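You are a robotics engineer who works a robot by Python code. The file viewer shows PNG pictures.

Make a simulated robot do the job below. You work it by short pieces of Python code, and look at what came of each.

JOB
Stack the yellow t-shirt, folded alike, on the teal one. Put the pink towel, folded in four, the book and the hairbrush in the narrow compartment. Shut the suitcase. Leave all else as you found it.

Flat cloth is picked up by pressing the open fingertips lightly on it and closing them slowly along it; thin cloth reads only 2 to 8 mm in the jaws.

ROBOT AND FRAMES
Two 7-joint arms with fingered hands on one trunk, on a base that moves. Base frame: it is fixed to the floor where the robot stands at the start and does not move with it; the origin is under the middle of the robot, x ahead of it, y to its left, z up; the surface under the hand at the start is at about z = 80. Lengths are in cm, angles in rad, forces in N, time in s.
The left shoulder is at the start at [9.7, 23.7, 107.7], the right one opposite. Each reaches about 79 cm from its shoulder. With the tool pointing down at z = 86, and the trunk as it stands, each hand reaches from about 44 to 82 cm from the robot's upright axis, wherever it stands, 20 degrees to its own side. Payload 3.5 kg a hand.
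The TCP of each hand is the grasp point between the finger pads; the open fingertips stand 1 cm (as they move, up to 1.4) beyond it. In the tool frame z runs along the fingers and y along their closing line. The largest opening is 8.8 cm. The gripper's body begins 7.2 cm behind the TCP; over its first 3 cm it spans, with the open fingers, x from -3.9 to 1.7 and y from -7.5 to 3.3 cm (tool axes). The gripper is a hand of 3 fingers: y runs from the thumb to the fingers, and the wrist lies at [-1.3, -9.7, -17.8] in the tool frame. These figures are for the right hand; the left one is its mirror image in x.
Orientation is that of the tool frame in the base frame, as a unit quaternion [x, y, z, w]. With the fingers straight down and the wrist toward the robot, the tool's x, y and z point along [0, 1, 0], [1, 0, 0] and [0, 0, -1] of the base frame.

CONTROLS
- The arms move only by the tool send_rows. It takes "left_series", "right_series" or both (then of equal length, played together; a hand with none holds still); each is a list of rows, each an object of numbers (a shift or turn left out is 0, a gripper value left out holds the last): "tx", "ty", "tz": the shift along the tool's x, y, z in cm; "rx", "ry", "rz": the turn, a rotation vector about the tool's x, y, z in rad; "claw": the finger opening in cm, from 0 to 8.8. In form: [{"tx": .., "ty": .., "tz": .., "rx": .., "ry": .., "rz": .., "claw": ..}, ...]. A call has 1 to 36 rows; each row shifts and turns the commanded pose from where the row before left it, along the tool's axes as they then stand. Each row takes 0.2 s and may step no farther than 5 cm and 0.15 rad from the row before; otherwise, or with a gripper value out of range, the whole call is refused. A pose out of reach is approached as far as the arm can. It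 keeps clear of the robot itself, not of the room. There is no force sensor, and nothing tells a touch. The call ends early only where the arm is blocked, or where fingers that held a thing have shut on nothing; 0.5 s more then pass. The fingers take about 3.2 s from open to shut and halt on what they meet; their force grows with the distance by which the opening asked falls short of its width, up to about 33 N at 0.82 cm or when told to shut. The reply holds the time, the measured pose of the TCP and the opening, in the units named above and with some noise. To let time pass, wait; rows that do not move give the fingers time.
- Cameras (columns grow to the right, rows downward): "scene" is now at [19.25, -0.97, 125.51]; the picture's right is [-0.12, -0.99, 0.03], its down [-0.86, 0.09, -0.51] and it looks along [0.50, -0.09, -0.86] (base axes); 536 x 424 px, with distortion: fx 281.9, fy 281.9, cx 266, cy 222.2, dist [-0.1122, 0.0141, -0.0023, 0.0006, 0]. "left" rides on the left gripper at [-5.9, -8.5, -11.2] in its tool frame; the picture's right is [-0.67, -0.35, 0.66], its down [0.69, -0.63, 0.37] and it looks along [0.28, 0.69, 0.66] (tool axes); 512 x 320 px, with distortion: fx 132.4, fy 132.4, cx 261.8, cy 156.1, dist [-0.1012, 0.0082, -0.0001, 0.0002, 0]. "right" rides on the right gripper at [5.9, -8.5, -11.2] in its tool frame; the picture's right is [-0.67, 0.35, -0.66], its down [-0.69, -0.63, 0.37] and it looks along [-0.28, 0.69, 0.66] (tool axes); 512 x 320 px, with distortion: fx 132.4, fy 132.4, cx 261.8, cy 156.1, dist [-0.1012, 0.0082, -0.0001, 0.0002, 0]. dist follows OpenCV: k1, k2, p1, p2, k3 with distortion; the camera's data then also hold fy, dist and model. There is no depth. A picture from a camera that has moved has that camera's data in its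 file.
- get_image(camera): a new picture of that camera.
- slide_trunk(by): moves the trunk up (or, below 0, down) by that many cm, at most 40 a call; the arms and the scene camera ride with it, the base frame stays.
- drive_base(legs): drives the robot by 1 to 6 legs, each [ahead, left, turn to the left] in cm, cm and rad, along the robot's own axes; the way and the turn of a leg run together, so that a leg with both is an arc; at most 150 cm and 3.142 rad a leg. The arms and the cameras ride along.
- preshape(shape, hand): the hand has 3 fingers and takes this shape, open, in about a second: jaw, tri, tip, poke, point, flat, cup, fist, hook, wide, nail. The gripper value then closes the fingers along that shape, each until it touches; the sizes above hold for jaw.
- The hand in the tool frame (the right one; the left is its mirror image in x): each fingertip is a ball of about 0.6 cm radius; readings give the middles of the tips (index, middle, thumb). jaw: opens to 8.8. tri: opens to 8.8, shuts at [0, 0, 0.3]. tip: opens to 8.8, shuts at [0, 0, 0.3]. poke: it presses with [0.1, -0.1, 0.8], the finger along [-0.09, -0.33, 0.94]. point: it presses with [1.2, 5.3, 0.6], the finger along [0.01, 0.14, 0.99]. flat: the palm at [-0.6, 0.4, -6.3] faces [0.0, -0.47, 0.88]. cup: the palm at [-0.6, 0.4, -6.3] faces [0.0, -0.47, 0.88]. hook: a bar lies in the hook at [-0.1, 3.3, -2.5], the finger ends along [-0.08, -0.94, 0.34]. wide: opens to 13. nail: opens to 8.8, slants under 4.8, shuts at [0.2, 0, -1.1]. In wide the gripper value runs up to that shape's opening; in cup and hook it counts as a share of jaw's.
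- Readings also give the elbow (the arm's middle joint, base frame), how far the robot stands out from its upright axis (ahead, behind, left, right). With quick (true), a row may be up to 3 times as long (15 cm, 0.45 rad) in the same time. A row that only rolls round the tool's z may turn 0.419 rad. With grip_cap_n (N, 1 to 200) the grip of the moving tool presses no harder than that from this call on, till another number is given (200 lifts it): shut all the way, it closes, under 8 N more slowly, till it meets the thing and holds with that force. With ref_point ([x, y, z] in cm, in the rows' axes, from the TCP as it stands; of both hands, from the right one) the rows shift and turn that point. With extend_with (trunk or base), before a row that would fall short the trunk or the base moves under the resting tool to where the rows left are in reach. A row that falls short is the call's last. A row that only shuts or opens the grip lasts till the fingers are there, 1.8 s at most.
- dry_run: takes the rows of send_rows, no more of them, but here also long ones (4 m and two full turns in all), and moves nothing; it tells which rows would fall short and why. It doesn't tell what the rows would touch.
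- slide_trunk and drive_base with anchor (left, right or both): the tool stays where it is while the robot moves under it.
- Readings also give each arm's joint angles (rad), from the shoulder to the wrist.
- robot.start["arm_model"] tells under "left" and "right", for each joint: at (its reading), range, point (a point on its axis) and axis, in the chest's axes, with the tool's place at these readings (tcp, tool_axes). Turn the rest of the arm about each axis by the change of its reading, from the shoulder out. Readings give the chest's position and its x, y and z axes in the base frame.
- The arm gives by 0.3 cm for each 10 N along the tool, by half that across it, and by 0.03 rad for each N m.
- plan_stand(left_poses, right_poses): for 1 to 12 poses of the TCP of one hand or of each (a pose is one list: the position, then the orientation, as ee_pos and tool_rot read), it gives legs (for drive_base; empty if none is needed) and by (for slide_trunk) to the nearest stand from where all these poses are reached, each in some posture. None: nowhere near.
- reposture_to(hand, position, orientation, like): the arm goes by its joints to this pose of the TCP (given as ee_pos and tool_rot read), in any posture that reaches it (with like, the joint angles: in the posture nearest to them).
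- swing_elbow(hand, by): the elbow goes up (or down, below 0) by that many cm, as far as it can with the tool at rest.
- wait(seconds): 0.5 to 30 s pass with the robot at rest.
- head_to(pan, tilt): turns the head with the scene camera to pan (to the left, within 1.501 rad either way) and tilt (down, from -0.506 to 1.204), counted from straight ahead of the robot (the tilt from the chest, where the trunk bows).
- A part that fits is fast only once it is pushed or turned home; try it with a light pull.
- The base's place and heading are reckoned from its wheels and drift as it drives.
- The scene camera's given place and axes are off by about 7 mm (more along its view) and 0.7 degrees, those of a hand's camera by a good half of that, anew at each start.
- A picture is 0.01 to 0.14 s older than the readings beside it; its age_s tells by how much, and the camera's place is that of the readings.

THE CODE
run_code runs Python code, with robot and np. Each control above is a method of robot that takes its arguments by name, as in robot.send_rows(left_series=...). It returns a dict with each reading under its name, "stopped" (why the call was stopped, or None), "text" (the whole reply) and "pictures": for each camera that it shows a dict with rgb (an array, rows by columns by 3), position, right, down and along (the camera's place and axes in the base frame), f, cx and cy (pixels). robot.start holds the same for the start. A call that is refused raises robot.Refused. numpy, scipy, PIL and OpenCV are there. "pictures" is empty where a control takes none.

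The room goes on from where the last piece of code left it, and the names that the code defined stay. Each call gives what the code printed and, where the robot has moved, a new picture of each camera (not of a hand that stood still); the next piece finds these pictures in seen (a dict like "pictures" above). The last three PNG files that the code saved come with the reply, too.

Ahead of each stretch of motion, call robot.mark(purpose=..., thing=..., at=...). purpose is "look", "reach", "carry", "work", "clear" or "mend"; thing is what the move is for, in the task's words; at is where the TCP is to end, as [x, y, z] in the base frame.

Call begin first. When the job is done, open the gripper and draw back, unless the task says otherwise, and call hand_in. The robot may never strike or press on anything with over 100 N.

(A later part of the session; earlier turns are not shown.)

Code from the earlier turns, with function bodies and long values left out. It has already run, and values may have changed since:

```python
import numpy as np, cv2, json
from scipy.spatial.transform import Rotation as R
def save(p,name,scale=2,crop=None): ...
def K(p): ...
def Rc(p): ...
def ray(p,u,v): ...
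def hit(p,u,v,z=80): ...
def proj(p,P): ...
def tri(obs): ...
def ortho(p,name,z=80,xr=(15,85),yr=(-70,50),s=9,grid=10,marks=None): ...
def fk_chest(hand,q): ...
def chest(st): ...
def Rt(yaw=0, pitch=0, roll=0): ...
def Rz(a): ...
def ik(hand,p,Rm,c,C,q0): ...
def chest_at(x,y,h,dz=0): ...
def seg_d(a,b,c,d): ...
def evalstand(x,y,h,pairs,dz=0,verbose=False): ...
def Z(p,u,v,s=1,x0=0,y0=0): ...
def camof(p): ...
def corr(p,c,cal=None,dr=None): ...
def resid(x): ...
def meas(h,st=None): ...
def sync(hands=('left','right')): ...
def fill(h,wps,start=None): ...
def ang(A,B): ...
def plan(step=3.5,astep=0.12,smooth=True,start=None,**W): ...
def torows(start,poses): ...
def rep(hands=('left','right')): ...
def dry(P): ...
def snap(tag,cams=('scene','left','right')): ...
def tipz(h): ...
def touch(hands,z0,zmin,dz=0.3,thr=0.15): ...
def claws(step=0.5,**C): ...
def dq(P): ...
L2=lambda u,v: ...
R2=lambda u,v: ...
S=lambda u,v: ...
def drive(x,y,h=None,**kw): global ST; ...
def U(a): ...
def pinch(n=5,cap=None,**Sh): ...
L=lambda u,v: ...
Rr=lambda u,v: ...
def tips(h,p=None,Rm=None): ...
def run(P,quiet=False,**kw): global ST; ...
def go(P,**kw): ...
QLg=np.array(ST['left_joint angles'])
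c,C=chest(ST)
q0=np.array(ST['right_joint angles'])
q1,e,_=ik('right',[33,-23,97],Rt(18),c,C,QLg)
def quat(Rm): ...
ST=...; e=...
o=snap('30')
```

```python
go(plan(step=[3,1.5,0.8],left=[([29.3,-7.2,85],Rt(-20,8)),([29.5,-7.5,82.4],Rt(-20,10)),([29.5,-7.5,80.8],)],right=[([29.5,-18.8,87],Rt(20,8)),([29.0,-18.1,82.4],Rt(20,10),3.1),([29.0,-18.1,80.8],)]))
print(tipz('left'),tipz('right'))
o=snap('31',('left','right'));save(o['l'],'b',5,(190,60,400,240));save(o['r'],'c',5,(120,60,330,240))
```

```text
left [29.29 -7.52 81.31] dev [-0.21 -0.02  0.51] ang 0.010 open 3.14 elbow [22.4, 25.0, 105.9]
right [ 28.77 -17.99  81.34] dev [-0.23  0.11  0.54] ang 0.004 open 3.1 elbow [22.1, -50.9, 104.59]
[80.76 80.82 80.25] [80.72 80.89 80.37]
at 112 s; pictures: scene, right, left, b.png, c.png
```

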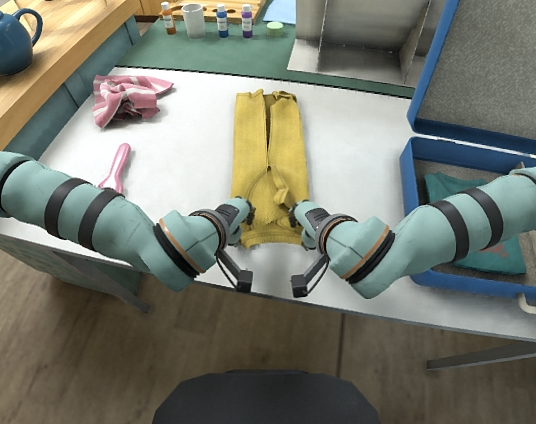

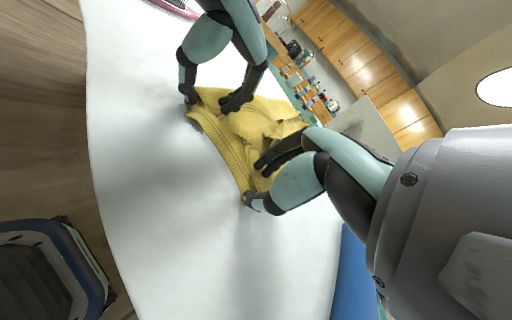

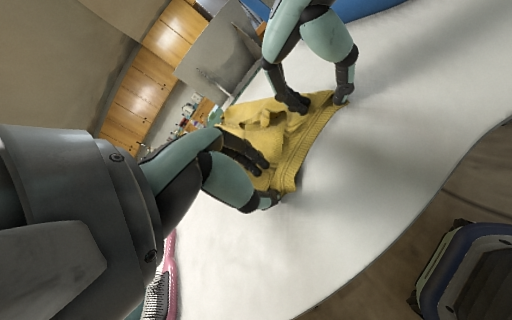

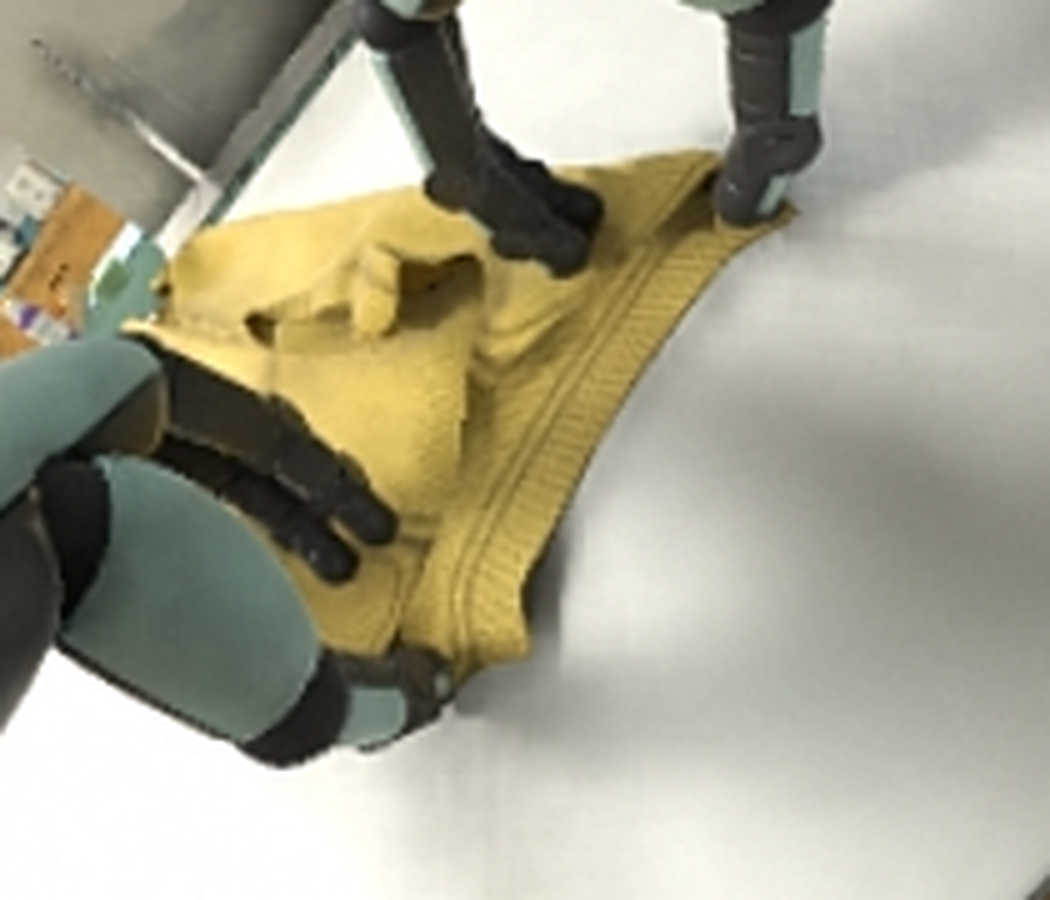

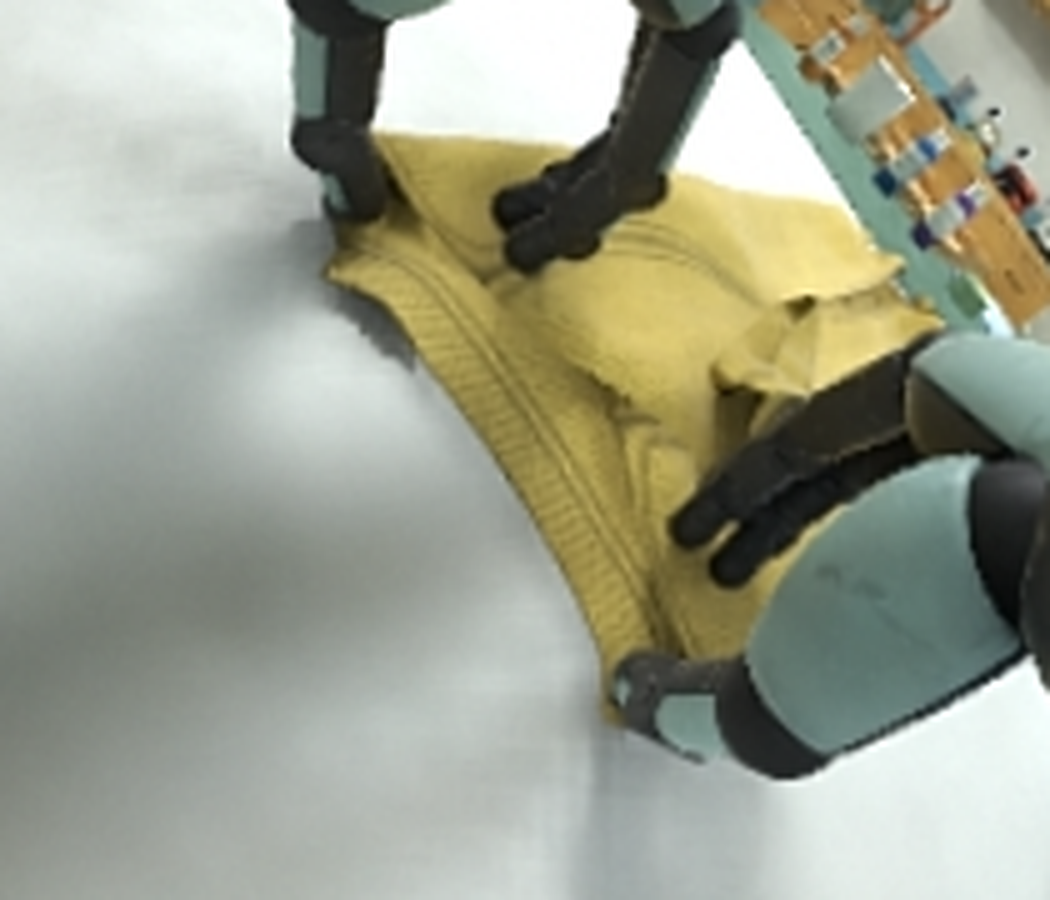

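```python
pinch(7,20,left=0.5*U(-20)+[0,0,-0.2],right=0.5*U(20)+[0,0,-0.2]);print(tipz('left'),tipz('right'))
o=snap('32',('left','right'));save(o['l'],'b',5,(190,60,400,240));save(o['r'],'c',5,(120,60,330,240))
```

```text
left [29.98 -7.74 81.  ] dev [ 0.01 -0.07  0.4 ] ang 0.009 open 0.55 elbow [22.5, 24.9, 105.6]
right [ 29.44 -17.75  81.03] dev [-0.03  0.18  0.43] ang 0.005 open 0.54 elbow [22.2, -50.7, 104.3]
[80.37 80.38 80.51] [80.33 80.37 80.48]
at 115 s; pictures: scene, right, left, b.png, c.png
```

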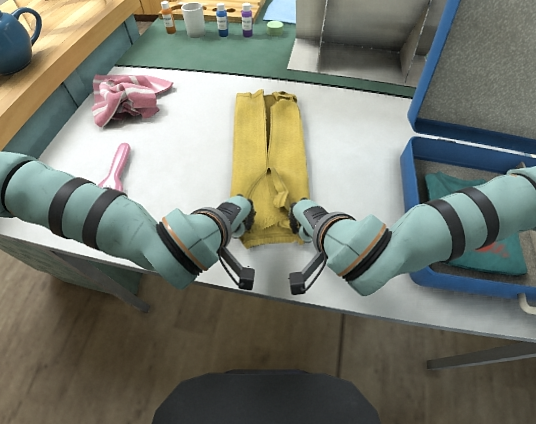

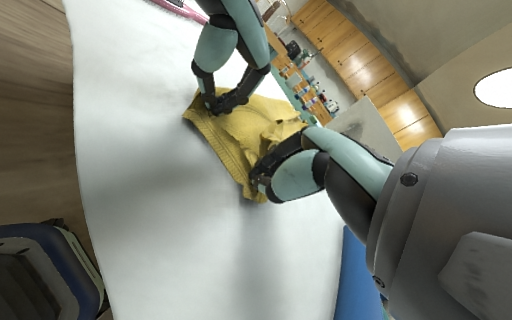

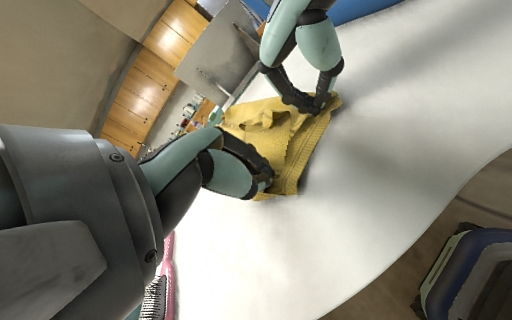

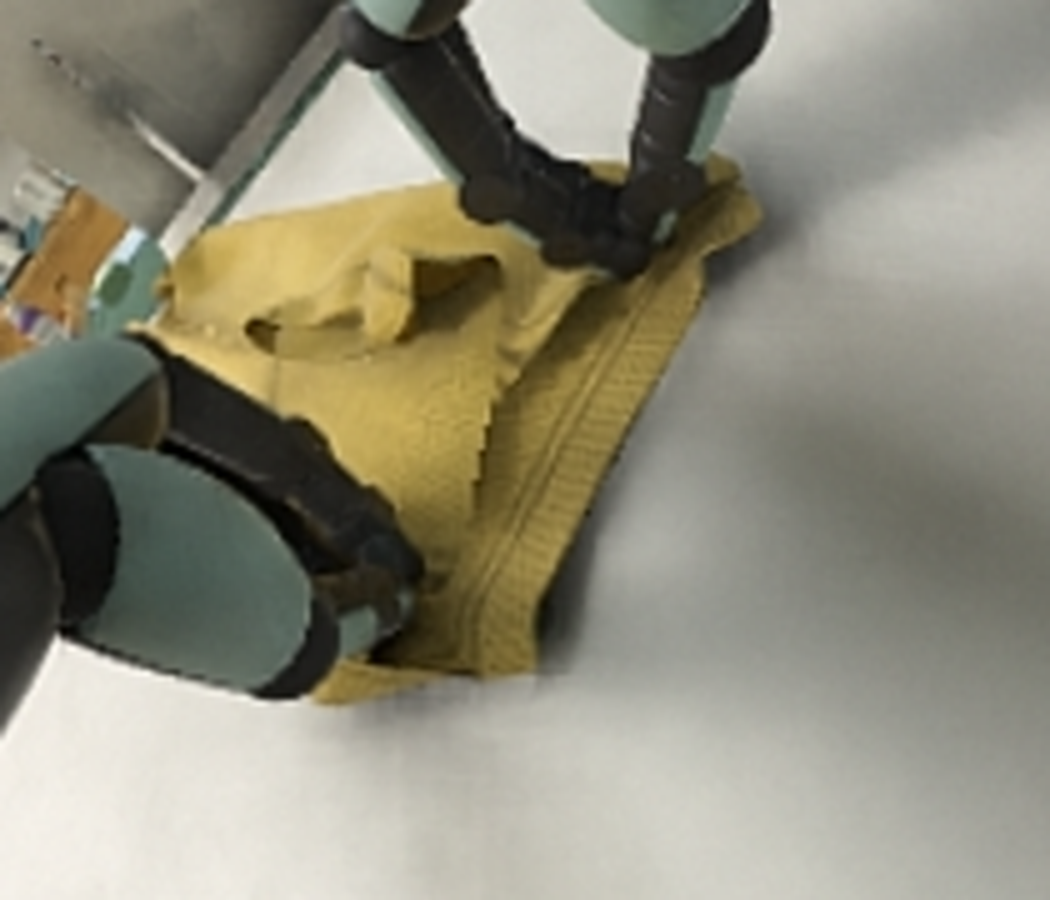

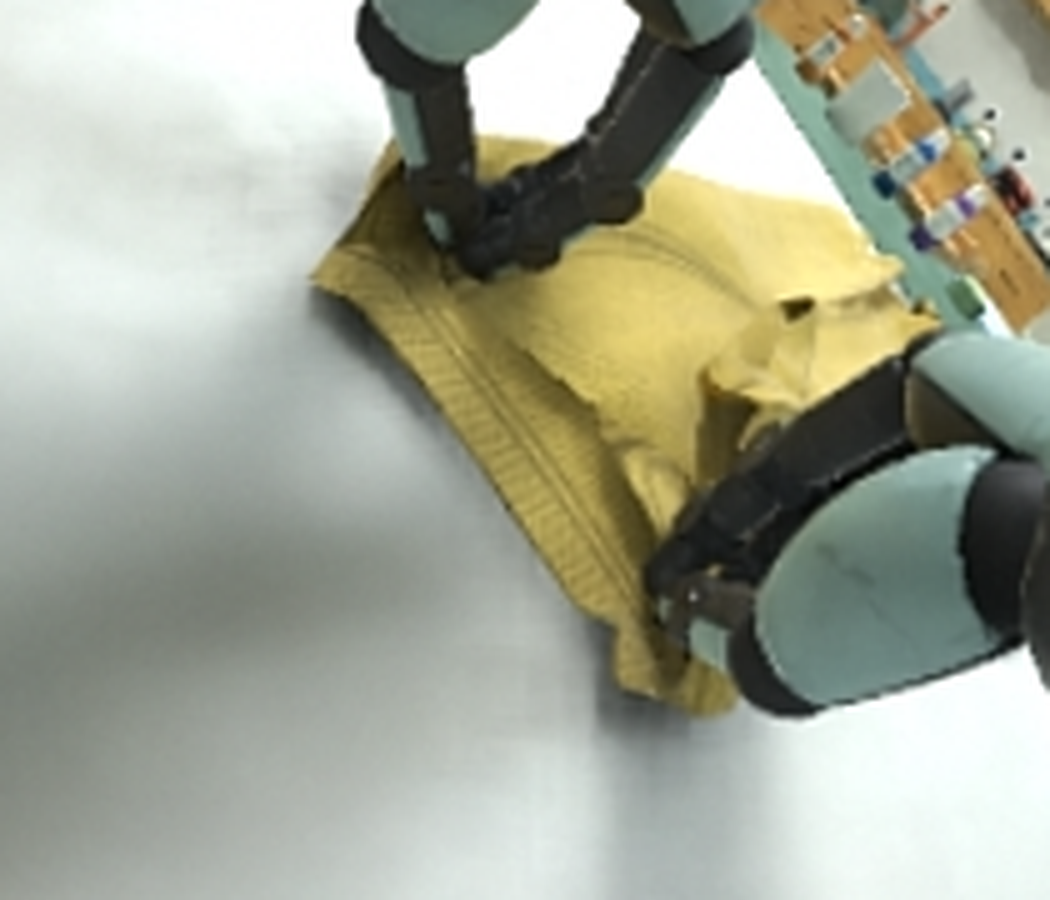

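```python
robot.mark(purpose="work",thing="yellow t-shirt",at=[66,-17,85])
go(plan(step=2,left=[([31,-7.6,85],),([35,-7.4,91],Rt(-20,5))],right=[([30.7,-17.8,85],),([35,-17.7,91],Rt(20,5))]))
o=snap('33');save(o['s'],'a',4,(160,60,400,300));save(o['l'],'b',4,(190,60,450,300));save(o['r'],'c',4,(100,60,360,300))
```

```text
left [35.06 -7.45 90.92] dev [ 0.06 -0.05 -0.08] ang 0.003 open 0.53 elbow [21.8, 25.5, 114.3]
right [ 35.09 -17.66  90.93] dev [ 0.09  0.04 -0.07] ang 0.006 open 0.06 elbow [22.0, -50.9, 113.01]
at 118 s; pictures: scene, right, left, a.png, b.png, c.png
```

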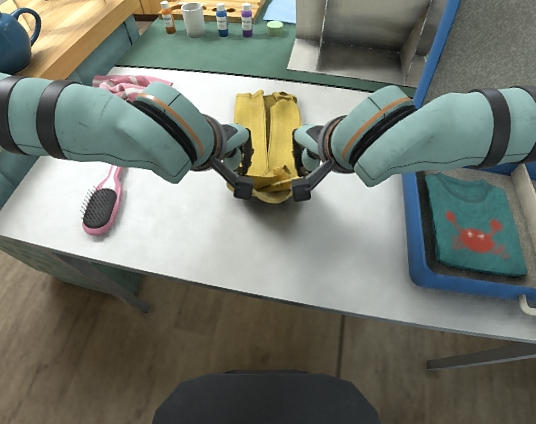

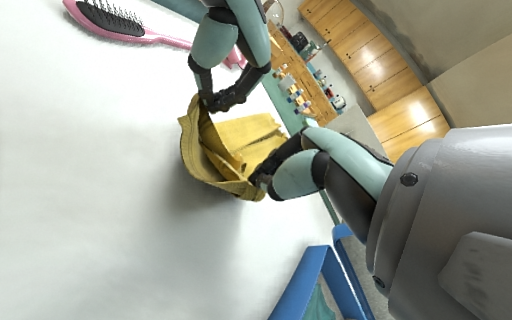

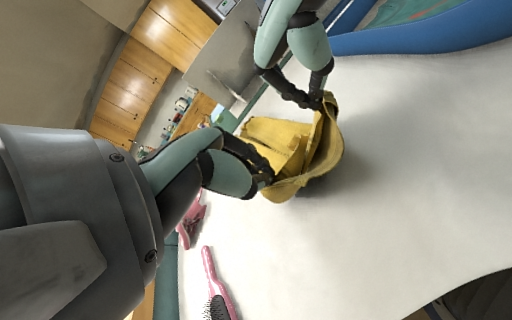

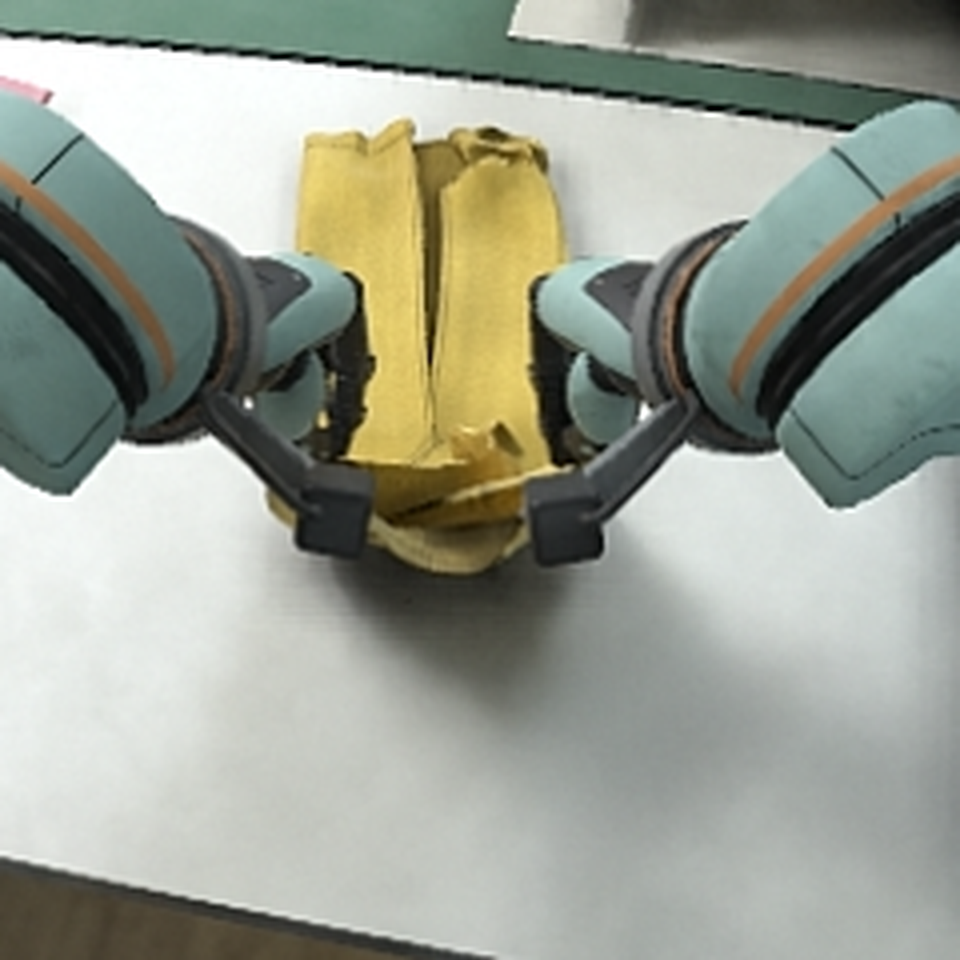

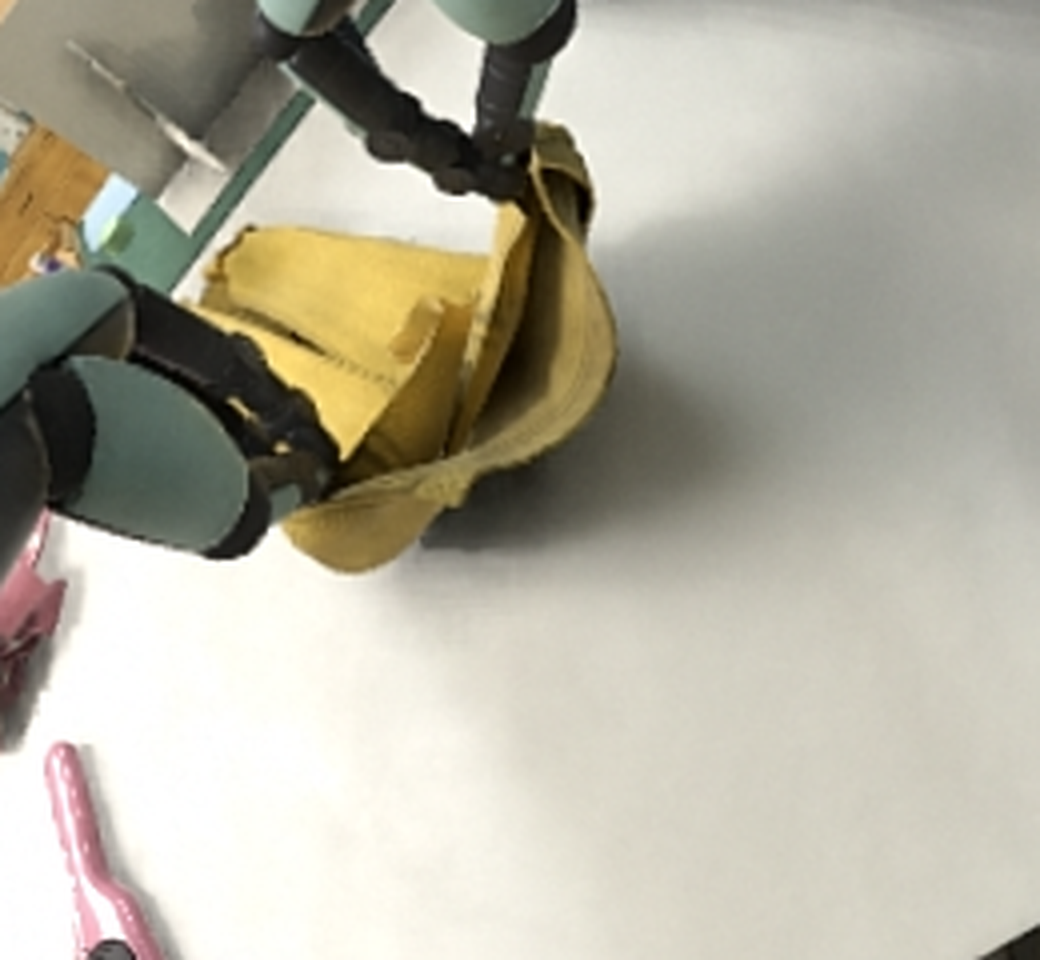

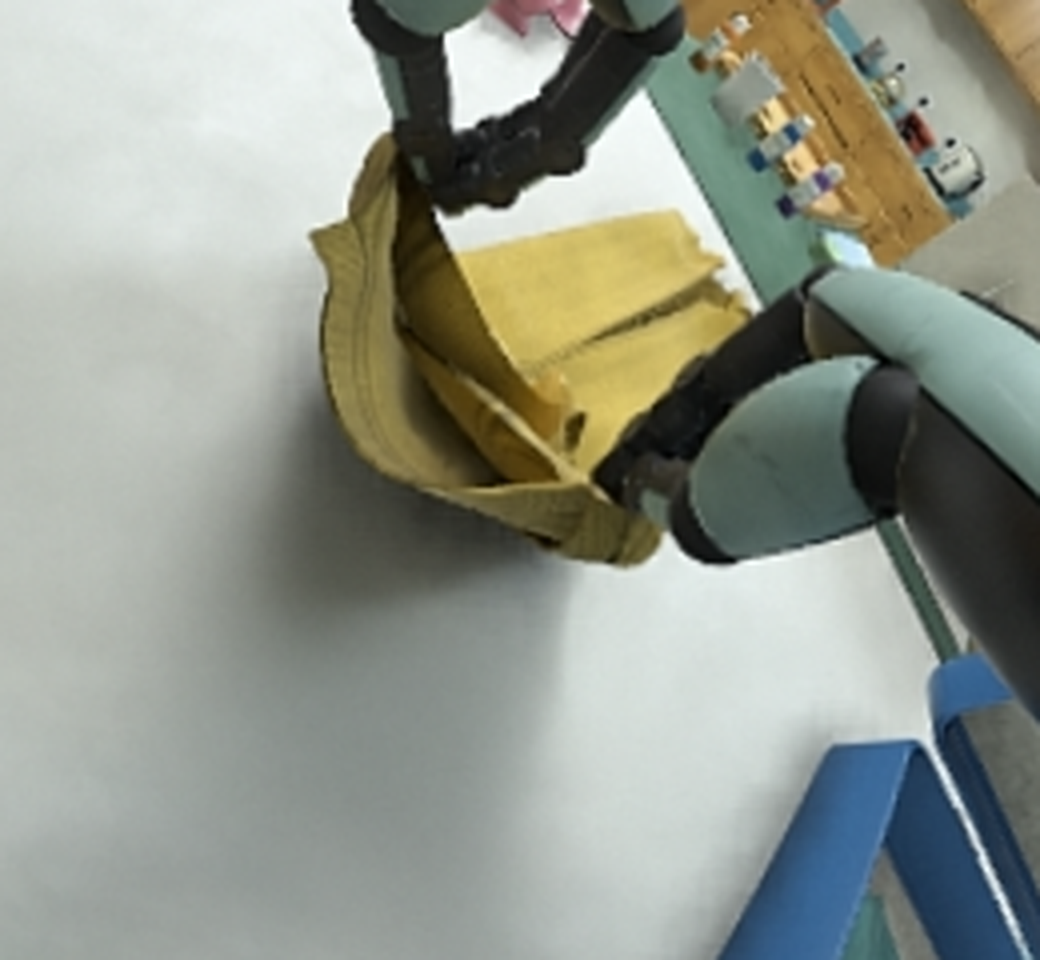

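```python
go(plan(step=2,left=[([38.5,-6.7,94.3],Rt(-20,0)),([42.5,-6.2,96],Rt(-20,-8))],right=[([38.5,-18,94.3],Rt(20,0)),([42.5,-18.1,96],Rt(20,-8))]))
b=ST['robot x, y, heading'];drive(b[0]+12,b[1]+0.3);rep()
o=snap('34');save(o['s'],'a',3,(100,60,440,360));save(o['l'],'b',4,(190,60,450,300));save(o['r'],'c',4,(100,60,360,300))
```

```text
left [42.41 -6.34 95.93] dev [-0.09 -0.14 -0.07] ang 0.004 open 0.54 elbow [22.5, 22.8, 116.8]
right [ 42.44 -18.07  95.94] dev [-0.06  0.03 -0.06] ang 0.004 open 0.06 elbow [23.2, -47.6, 115.8]
None [-2.04, -11.87, 0.011]
left [54.3  -5.89 95.94] dev [0. 0. 0.] ang 0.000 open 0.54 elbow [34.3, 23.2, 116.8]
right [ 54.33 -17.62  95.93] dev [0. 0. 0.] ang 0.000 open 0.06 elbow [35.1, -47.2, 115.9]
at 122 s; pictures: scene, right, left, a.png, b.png, c.png
```

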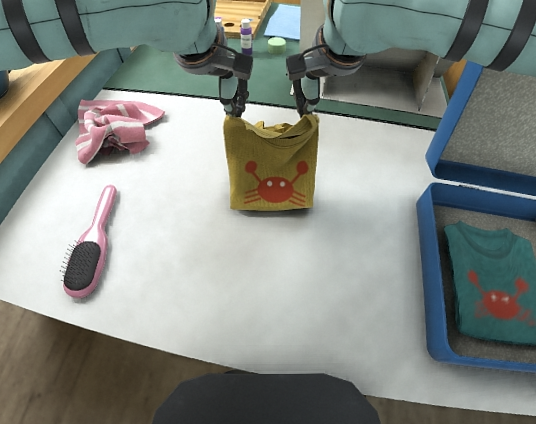

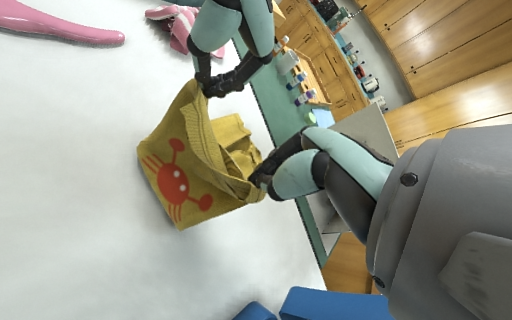

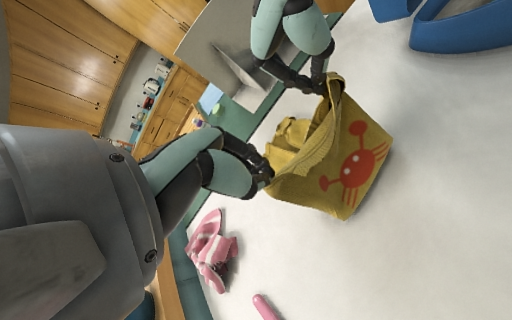

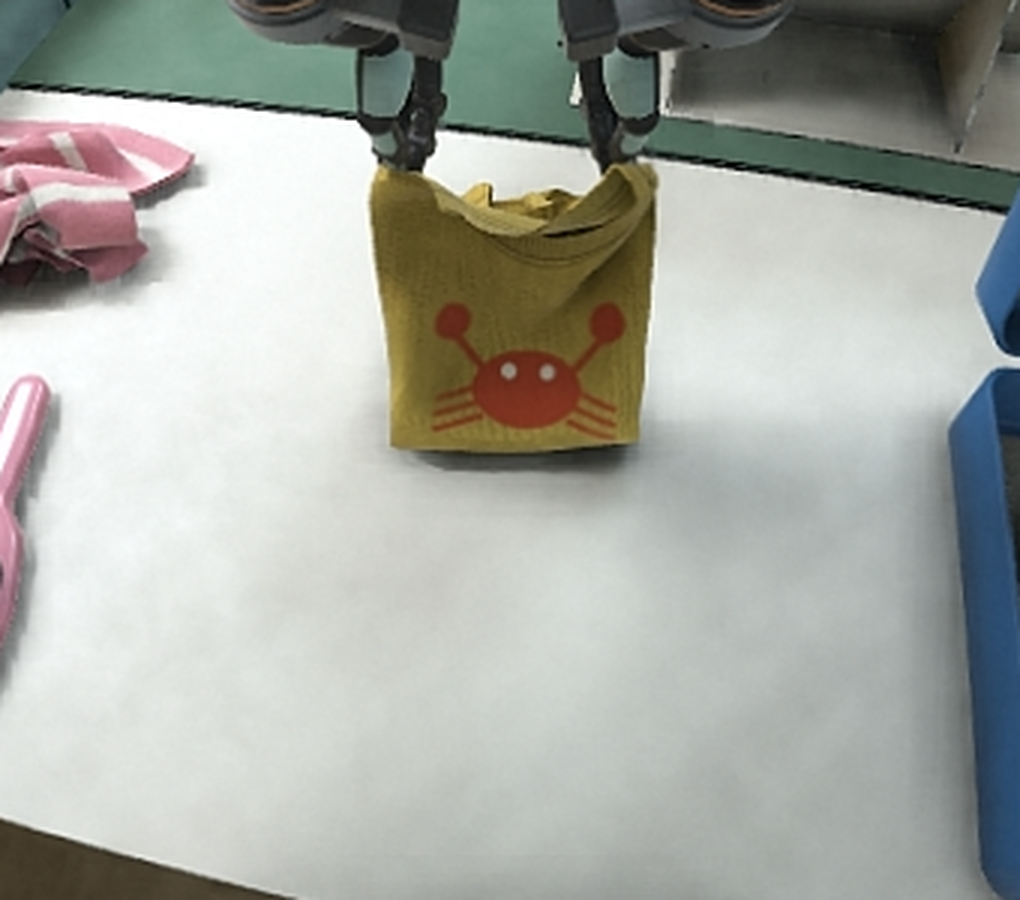

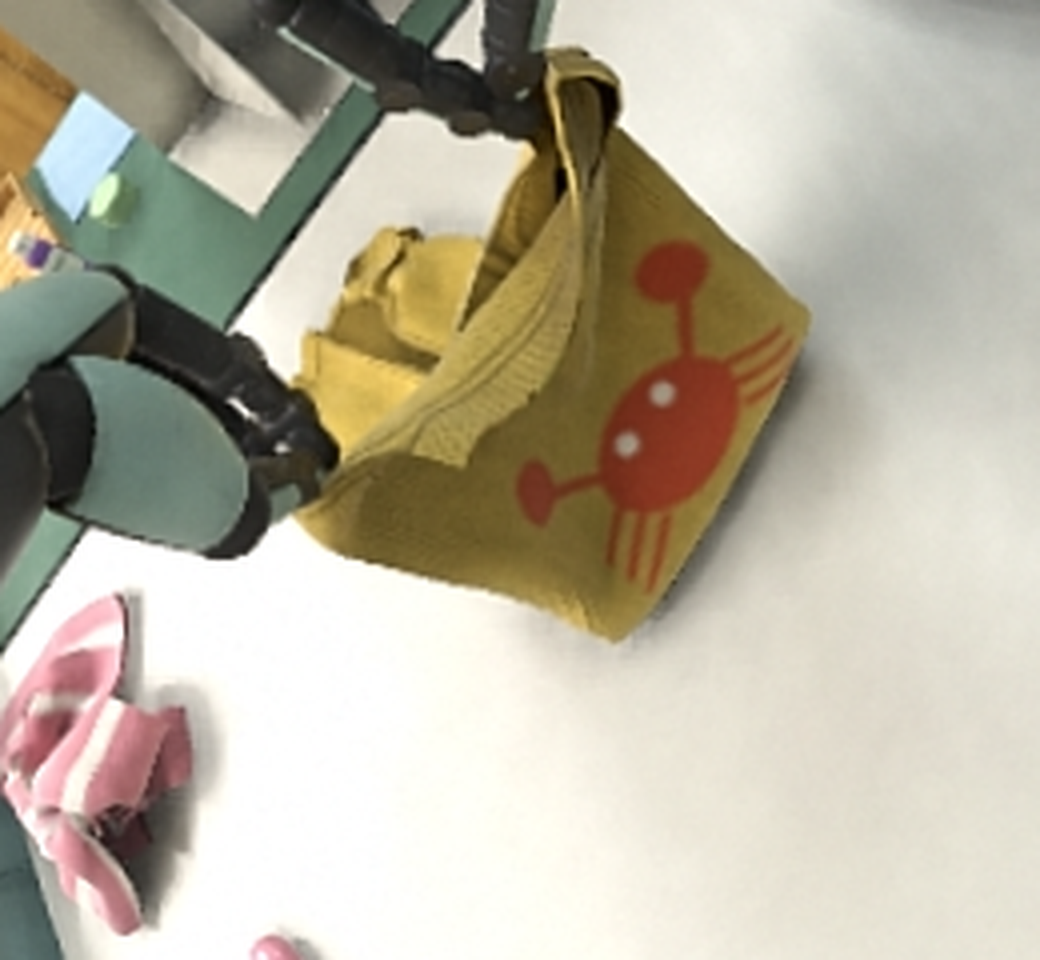

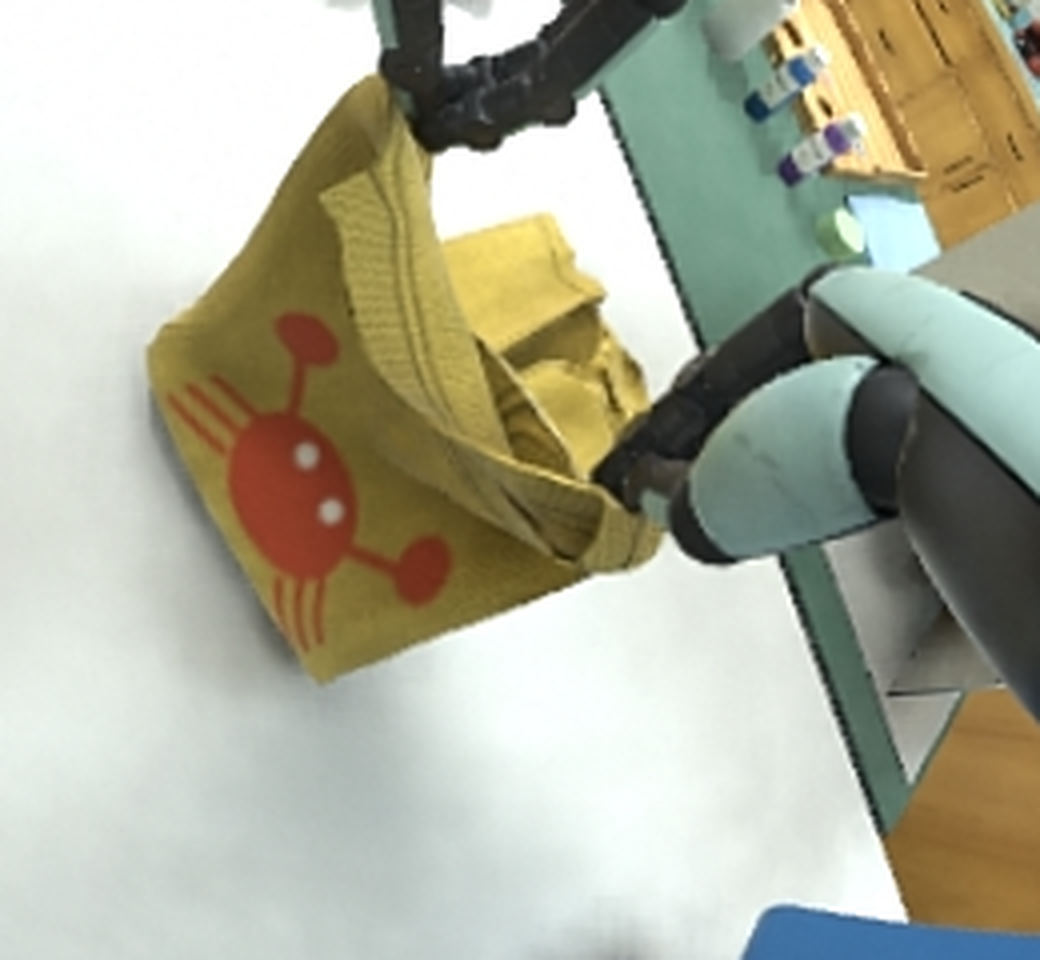

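```python
print(hit(o['s'],230,209,82),hit(o['s'],312,207,82))
go(plan(step=2,left=[([61,-5.5,92],Rt(-20,-18)),([65.5,-5.3,85.3],Rt(-20,-25))],right=[([61,-17.4,92],Rt(20,-18)),([65.5,-17.2,85.3],Rt(20,-25))]))
o=snap('35');save(o['s'],'a',5,(180,80,370,250));save(o['l'],'b',4,(190,60,450,300));save(o['r'],'c',4,(100,60,360,300))
```

```text
[45.3929683  -4.72442856 82.        ] [ 46.07206215 -19.96372312  82.        ]
left [65.75 -5.34 85.47] dev [ 0.25 -0.04  0.17] ang 0.005 open 0.54 elbow [37.0, 4.6, 107.5]
right [ 65.83 -17.15  85.28] dev [ 0.33  0.05 -0.02] ang 0.003 open 0.05 elbow [37.8, -29.5, 107.5]
at 125 s; pictures: scene, right, left, a.png, b.png, c.png
```

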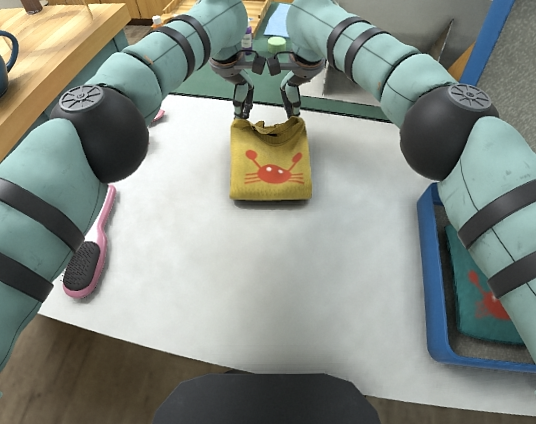

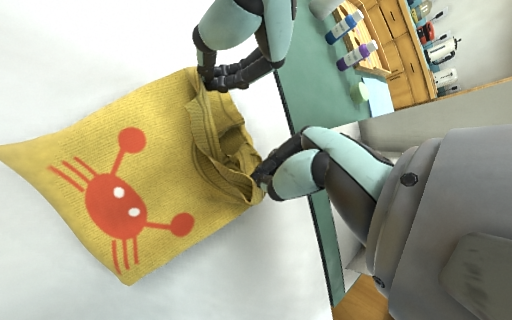

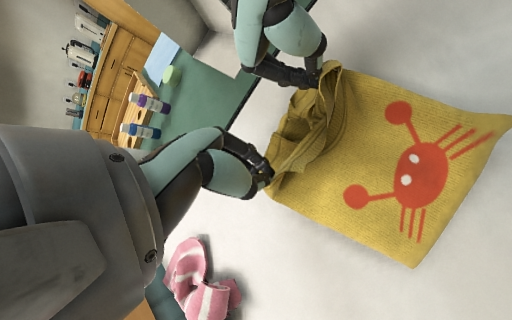

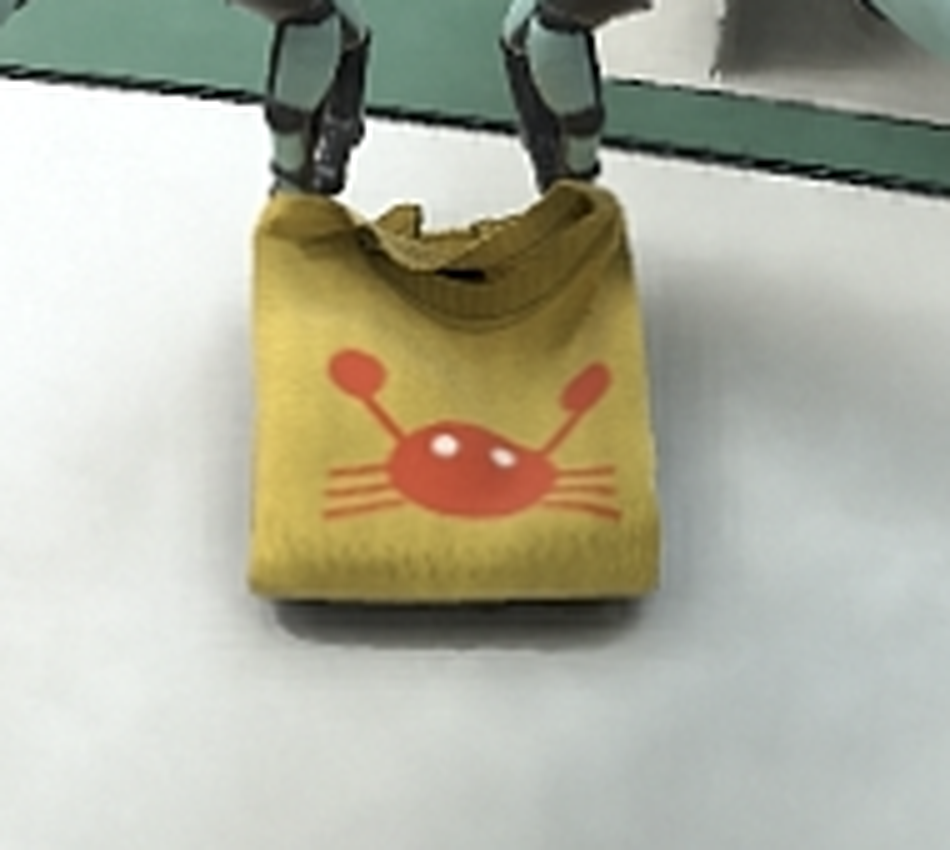

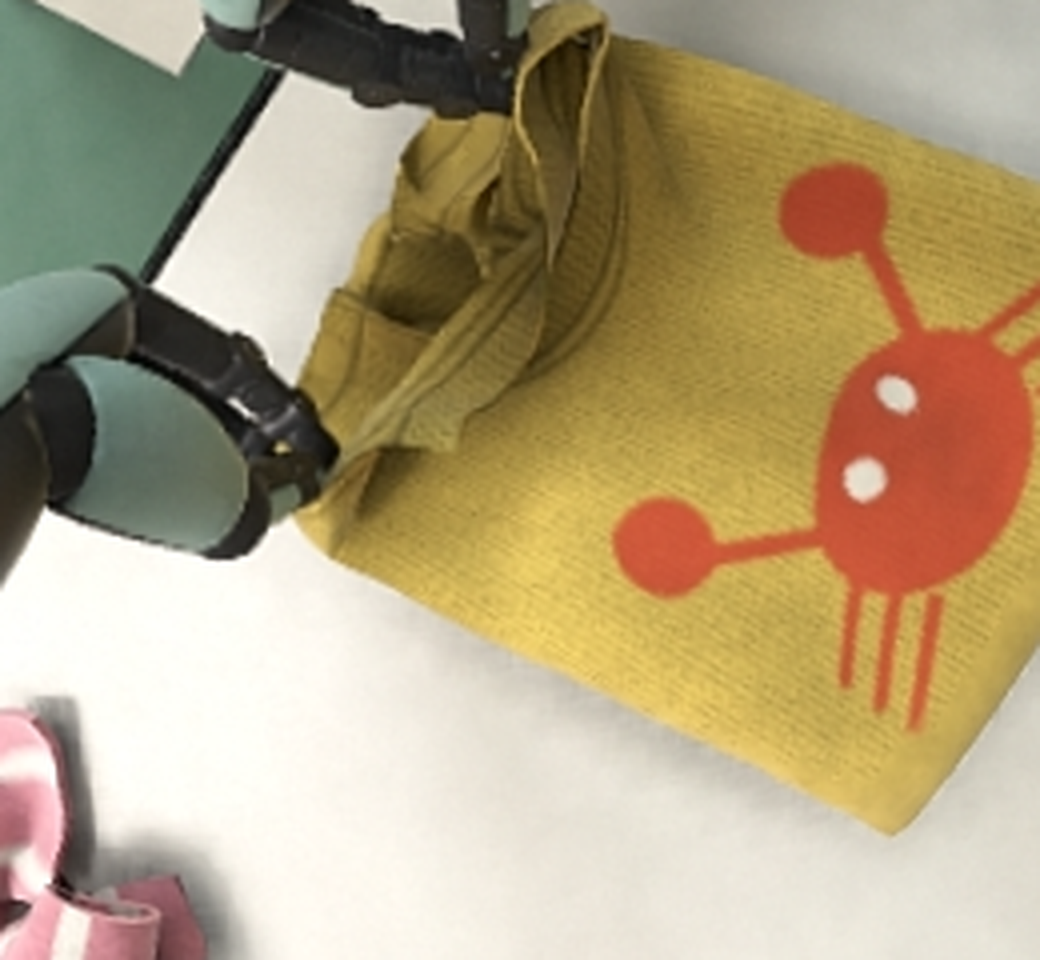

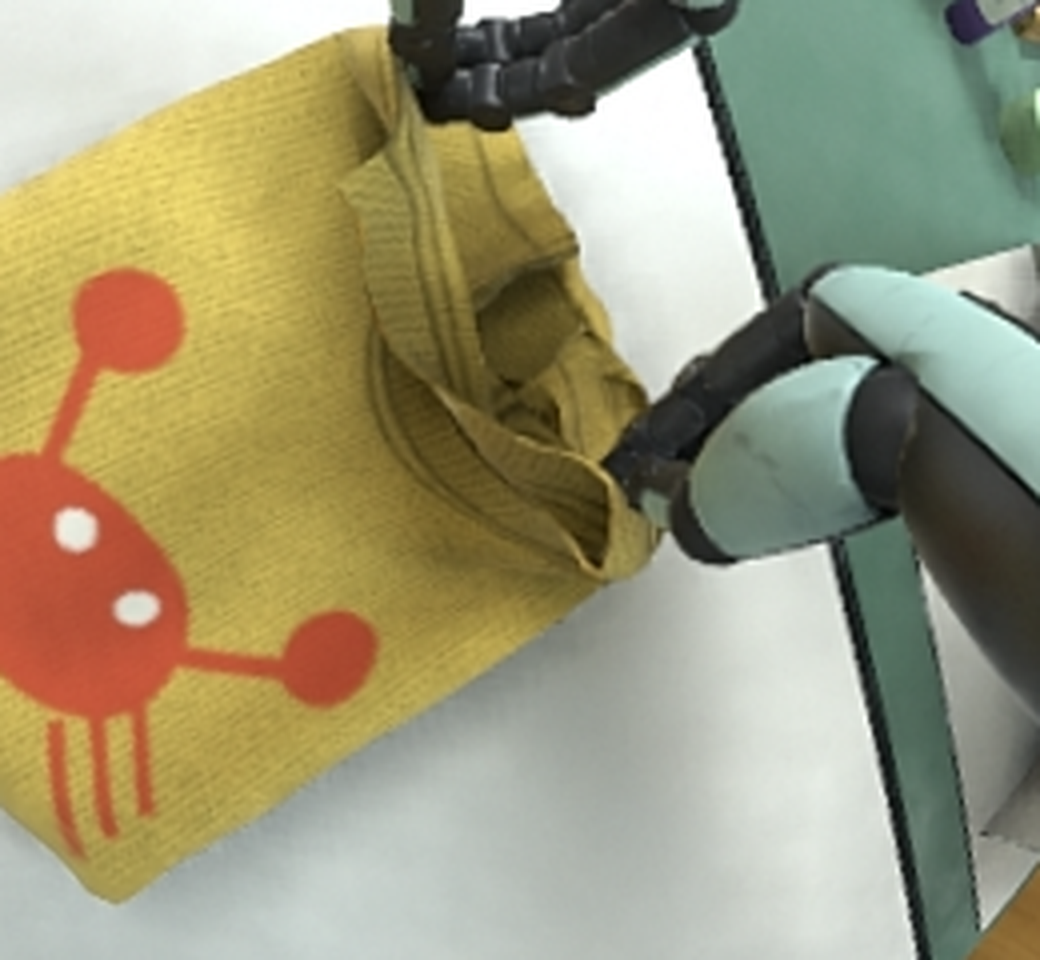

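```python
S=lambda u,v:Z(o['s'],u,v,5,180,80);L=lambda u,v:Z(o['l'],u,v,4,190,60);Rr=lambda u,v:Z(o['r'],u,v,4,100,60)
for n,ob in dict(foldL=[S(248,582),L(893,836),(o['r'],-2,150)],foldR=[S(660,585),Rr(115,903)],eyeL=[S(445,446),L(865,480),Rr(76,528)],eyeR=[S(503,458),L(897,394),Rr(137,608)],hemtip=[S(415,205),L(335,291),Rr(578,250)],colL=[L(458,450),Rr(340,188)],clawL=[S(357,372),L(665,547),Rr(128,320)],clawR=[S(587,387),L(833,210),Rr(330,658)]).items():
    X,e=tri(ob);print(n,np.round(X,1),e)
```

```text
foldL [47.8 -4.5 82.7] [0.5, 1.3, 5.3]
foldR [ 48.4 -20.3  82.3] [1.9, 3.4]
eyeL [ 53.8 -11.8  83.7] [0.5, 2.2, 1.2]
eyeR [ 53.7 -14.1  83.1] [0.7, 2.2, 0.9]
hemtip [ 68.6 -10.5  83.1] [1.1, 1.8, 0.1]
colL [62.2 -8.5 88.3] [1.0, 1.1]
clawL [57.1 -8.2 84.3] [0.3, 2.0, 1.6]
clawR [ 57.  -17.5  83.7] [0.6, 1.9, 0.6]
at 125 s; pictures: none, as the robot has not moved
```

```python
robot.mark(purpose="clear",thing="yellow t-shirt",at=[70,-18,91])
run(plan(step=1,left=[([66.3,-5.3,84.4],)],right=[([66.3,-17.2,84.4],)]),quiet=True)
run(plan(step=0.3,left=[([67.3,-5.3,84.6],None,2.0)],right=[([67.3,-17.2,84.6],None,2.0)]),quiet=True)
go(plan(step=1.5,left=[([69.5,-4.5,86],Rt(-20,-15)),([70,-3.5,91],Rt(-20,-5))],right=[([69.5,-18,86],Rt(20,-15)),([70,-19,91],Rt(20,-5))]))
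o=snap('36');save(o['s'],'a',5,(180,80,370,250));save(o['l'],'b',3,(190,60,512,320));save(o['r'],'c',3,(0,60,330,320))
```

```text
STOPPED None ['left hand out of reach, approached as far as the arm can: row 1 (row 1: the arm is stretched; short by 0.5 cm and 0.0 rad)', 'right hand out of reach, approached as far as the arm can: row 1 (row 1: the arm is stretched; short by 0.4 cm and 0.0 rad)']
left [65.76 -5.27 85.27] dev [-0.54  0.03  0.87] ang 0.003 open 0.54 elbow [36.8, 3.8, 107.4]
right [ 65.96 -17.15  85.08] dev [-0.34  0.05  0.68] ang 0.001 open 0.05 elbow [36.8, -25.6, 107.31]
STOPPED None ['left hand out of reach, approached as far as the arm can: row 2 (row 2: the arm is stretched; short by 0.5 cm and 0.0 rad)', 'right hand out of reach, approached as far as the arm can: row 2 (row 2: the arm is stretched; short by 0.4 cm and 0.0 rad)']
left [65.83 -5.16 85.11] dev [-1.47  0.14  0.51] ang 0.010 open 0.67 elbow [36.8, 4.1, 107.4]
right [ 66.04 -17.21  85.01] dev [-1.26 -0.01  0.41] ang 0.003 open 0.65 elbow [37.3, -27.5, 107.3]
NOT RUN: left hand would fall short: row 1 (row 1: the arm is stretched; short by 1.4 cm and 0.052 rad; another posture of the arm reaches the last pose; with extend_with the robot looks for a place from which the rows are in reach)
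right hand would fall short: row 1 (
at 128 s; pictures: scene, right, left, a.png, b.png, c.png
```

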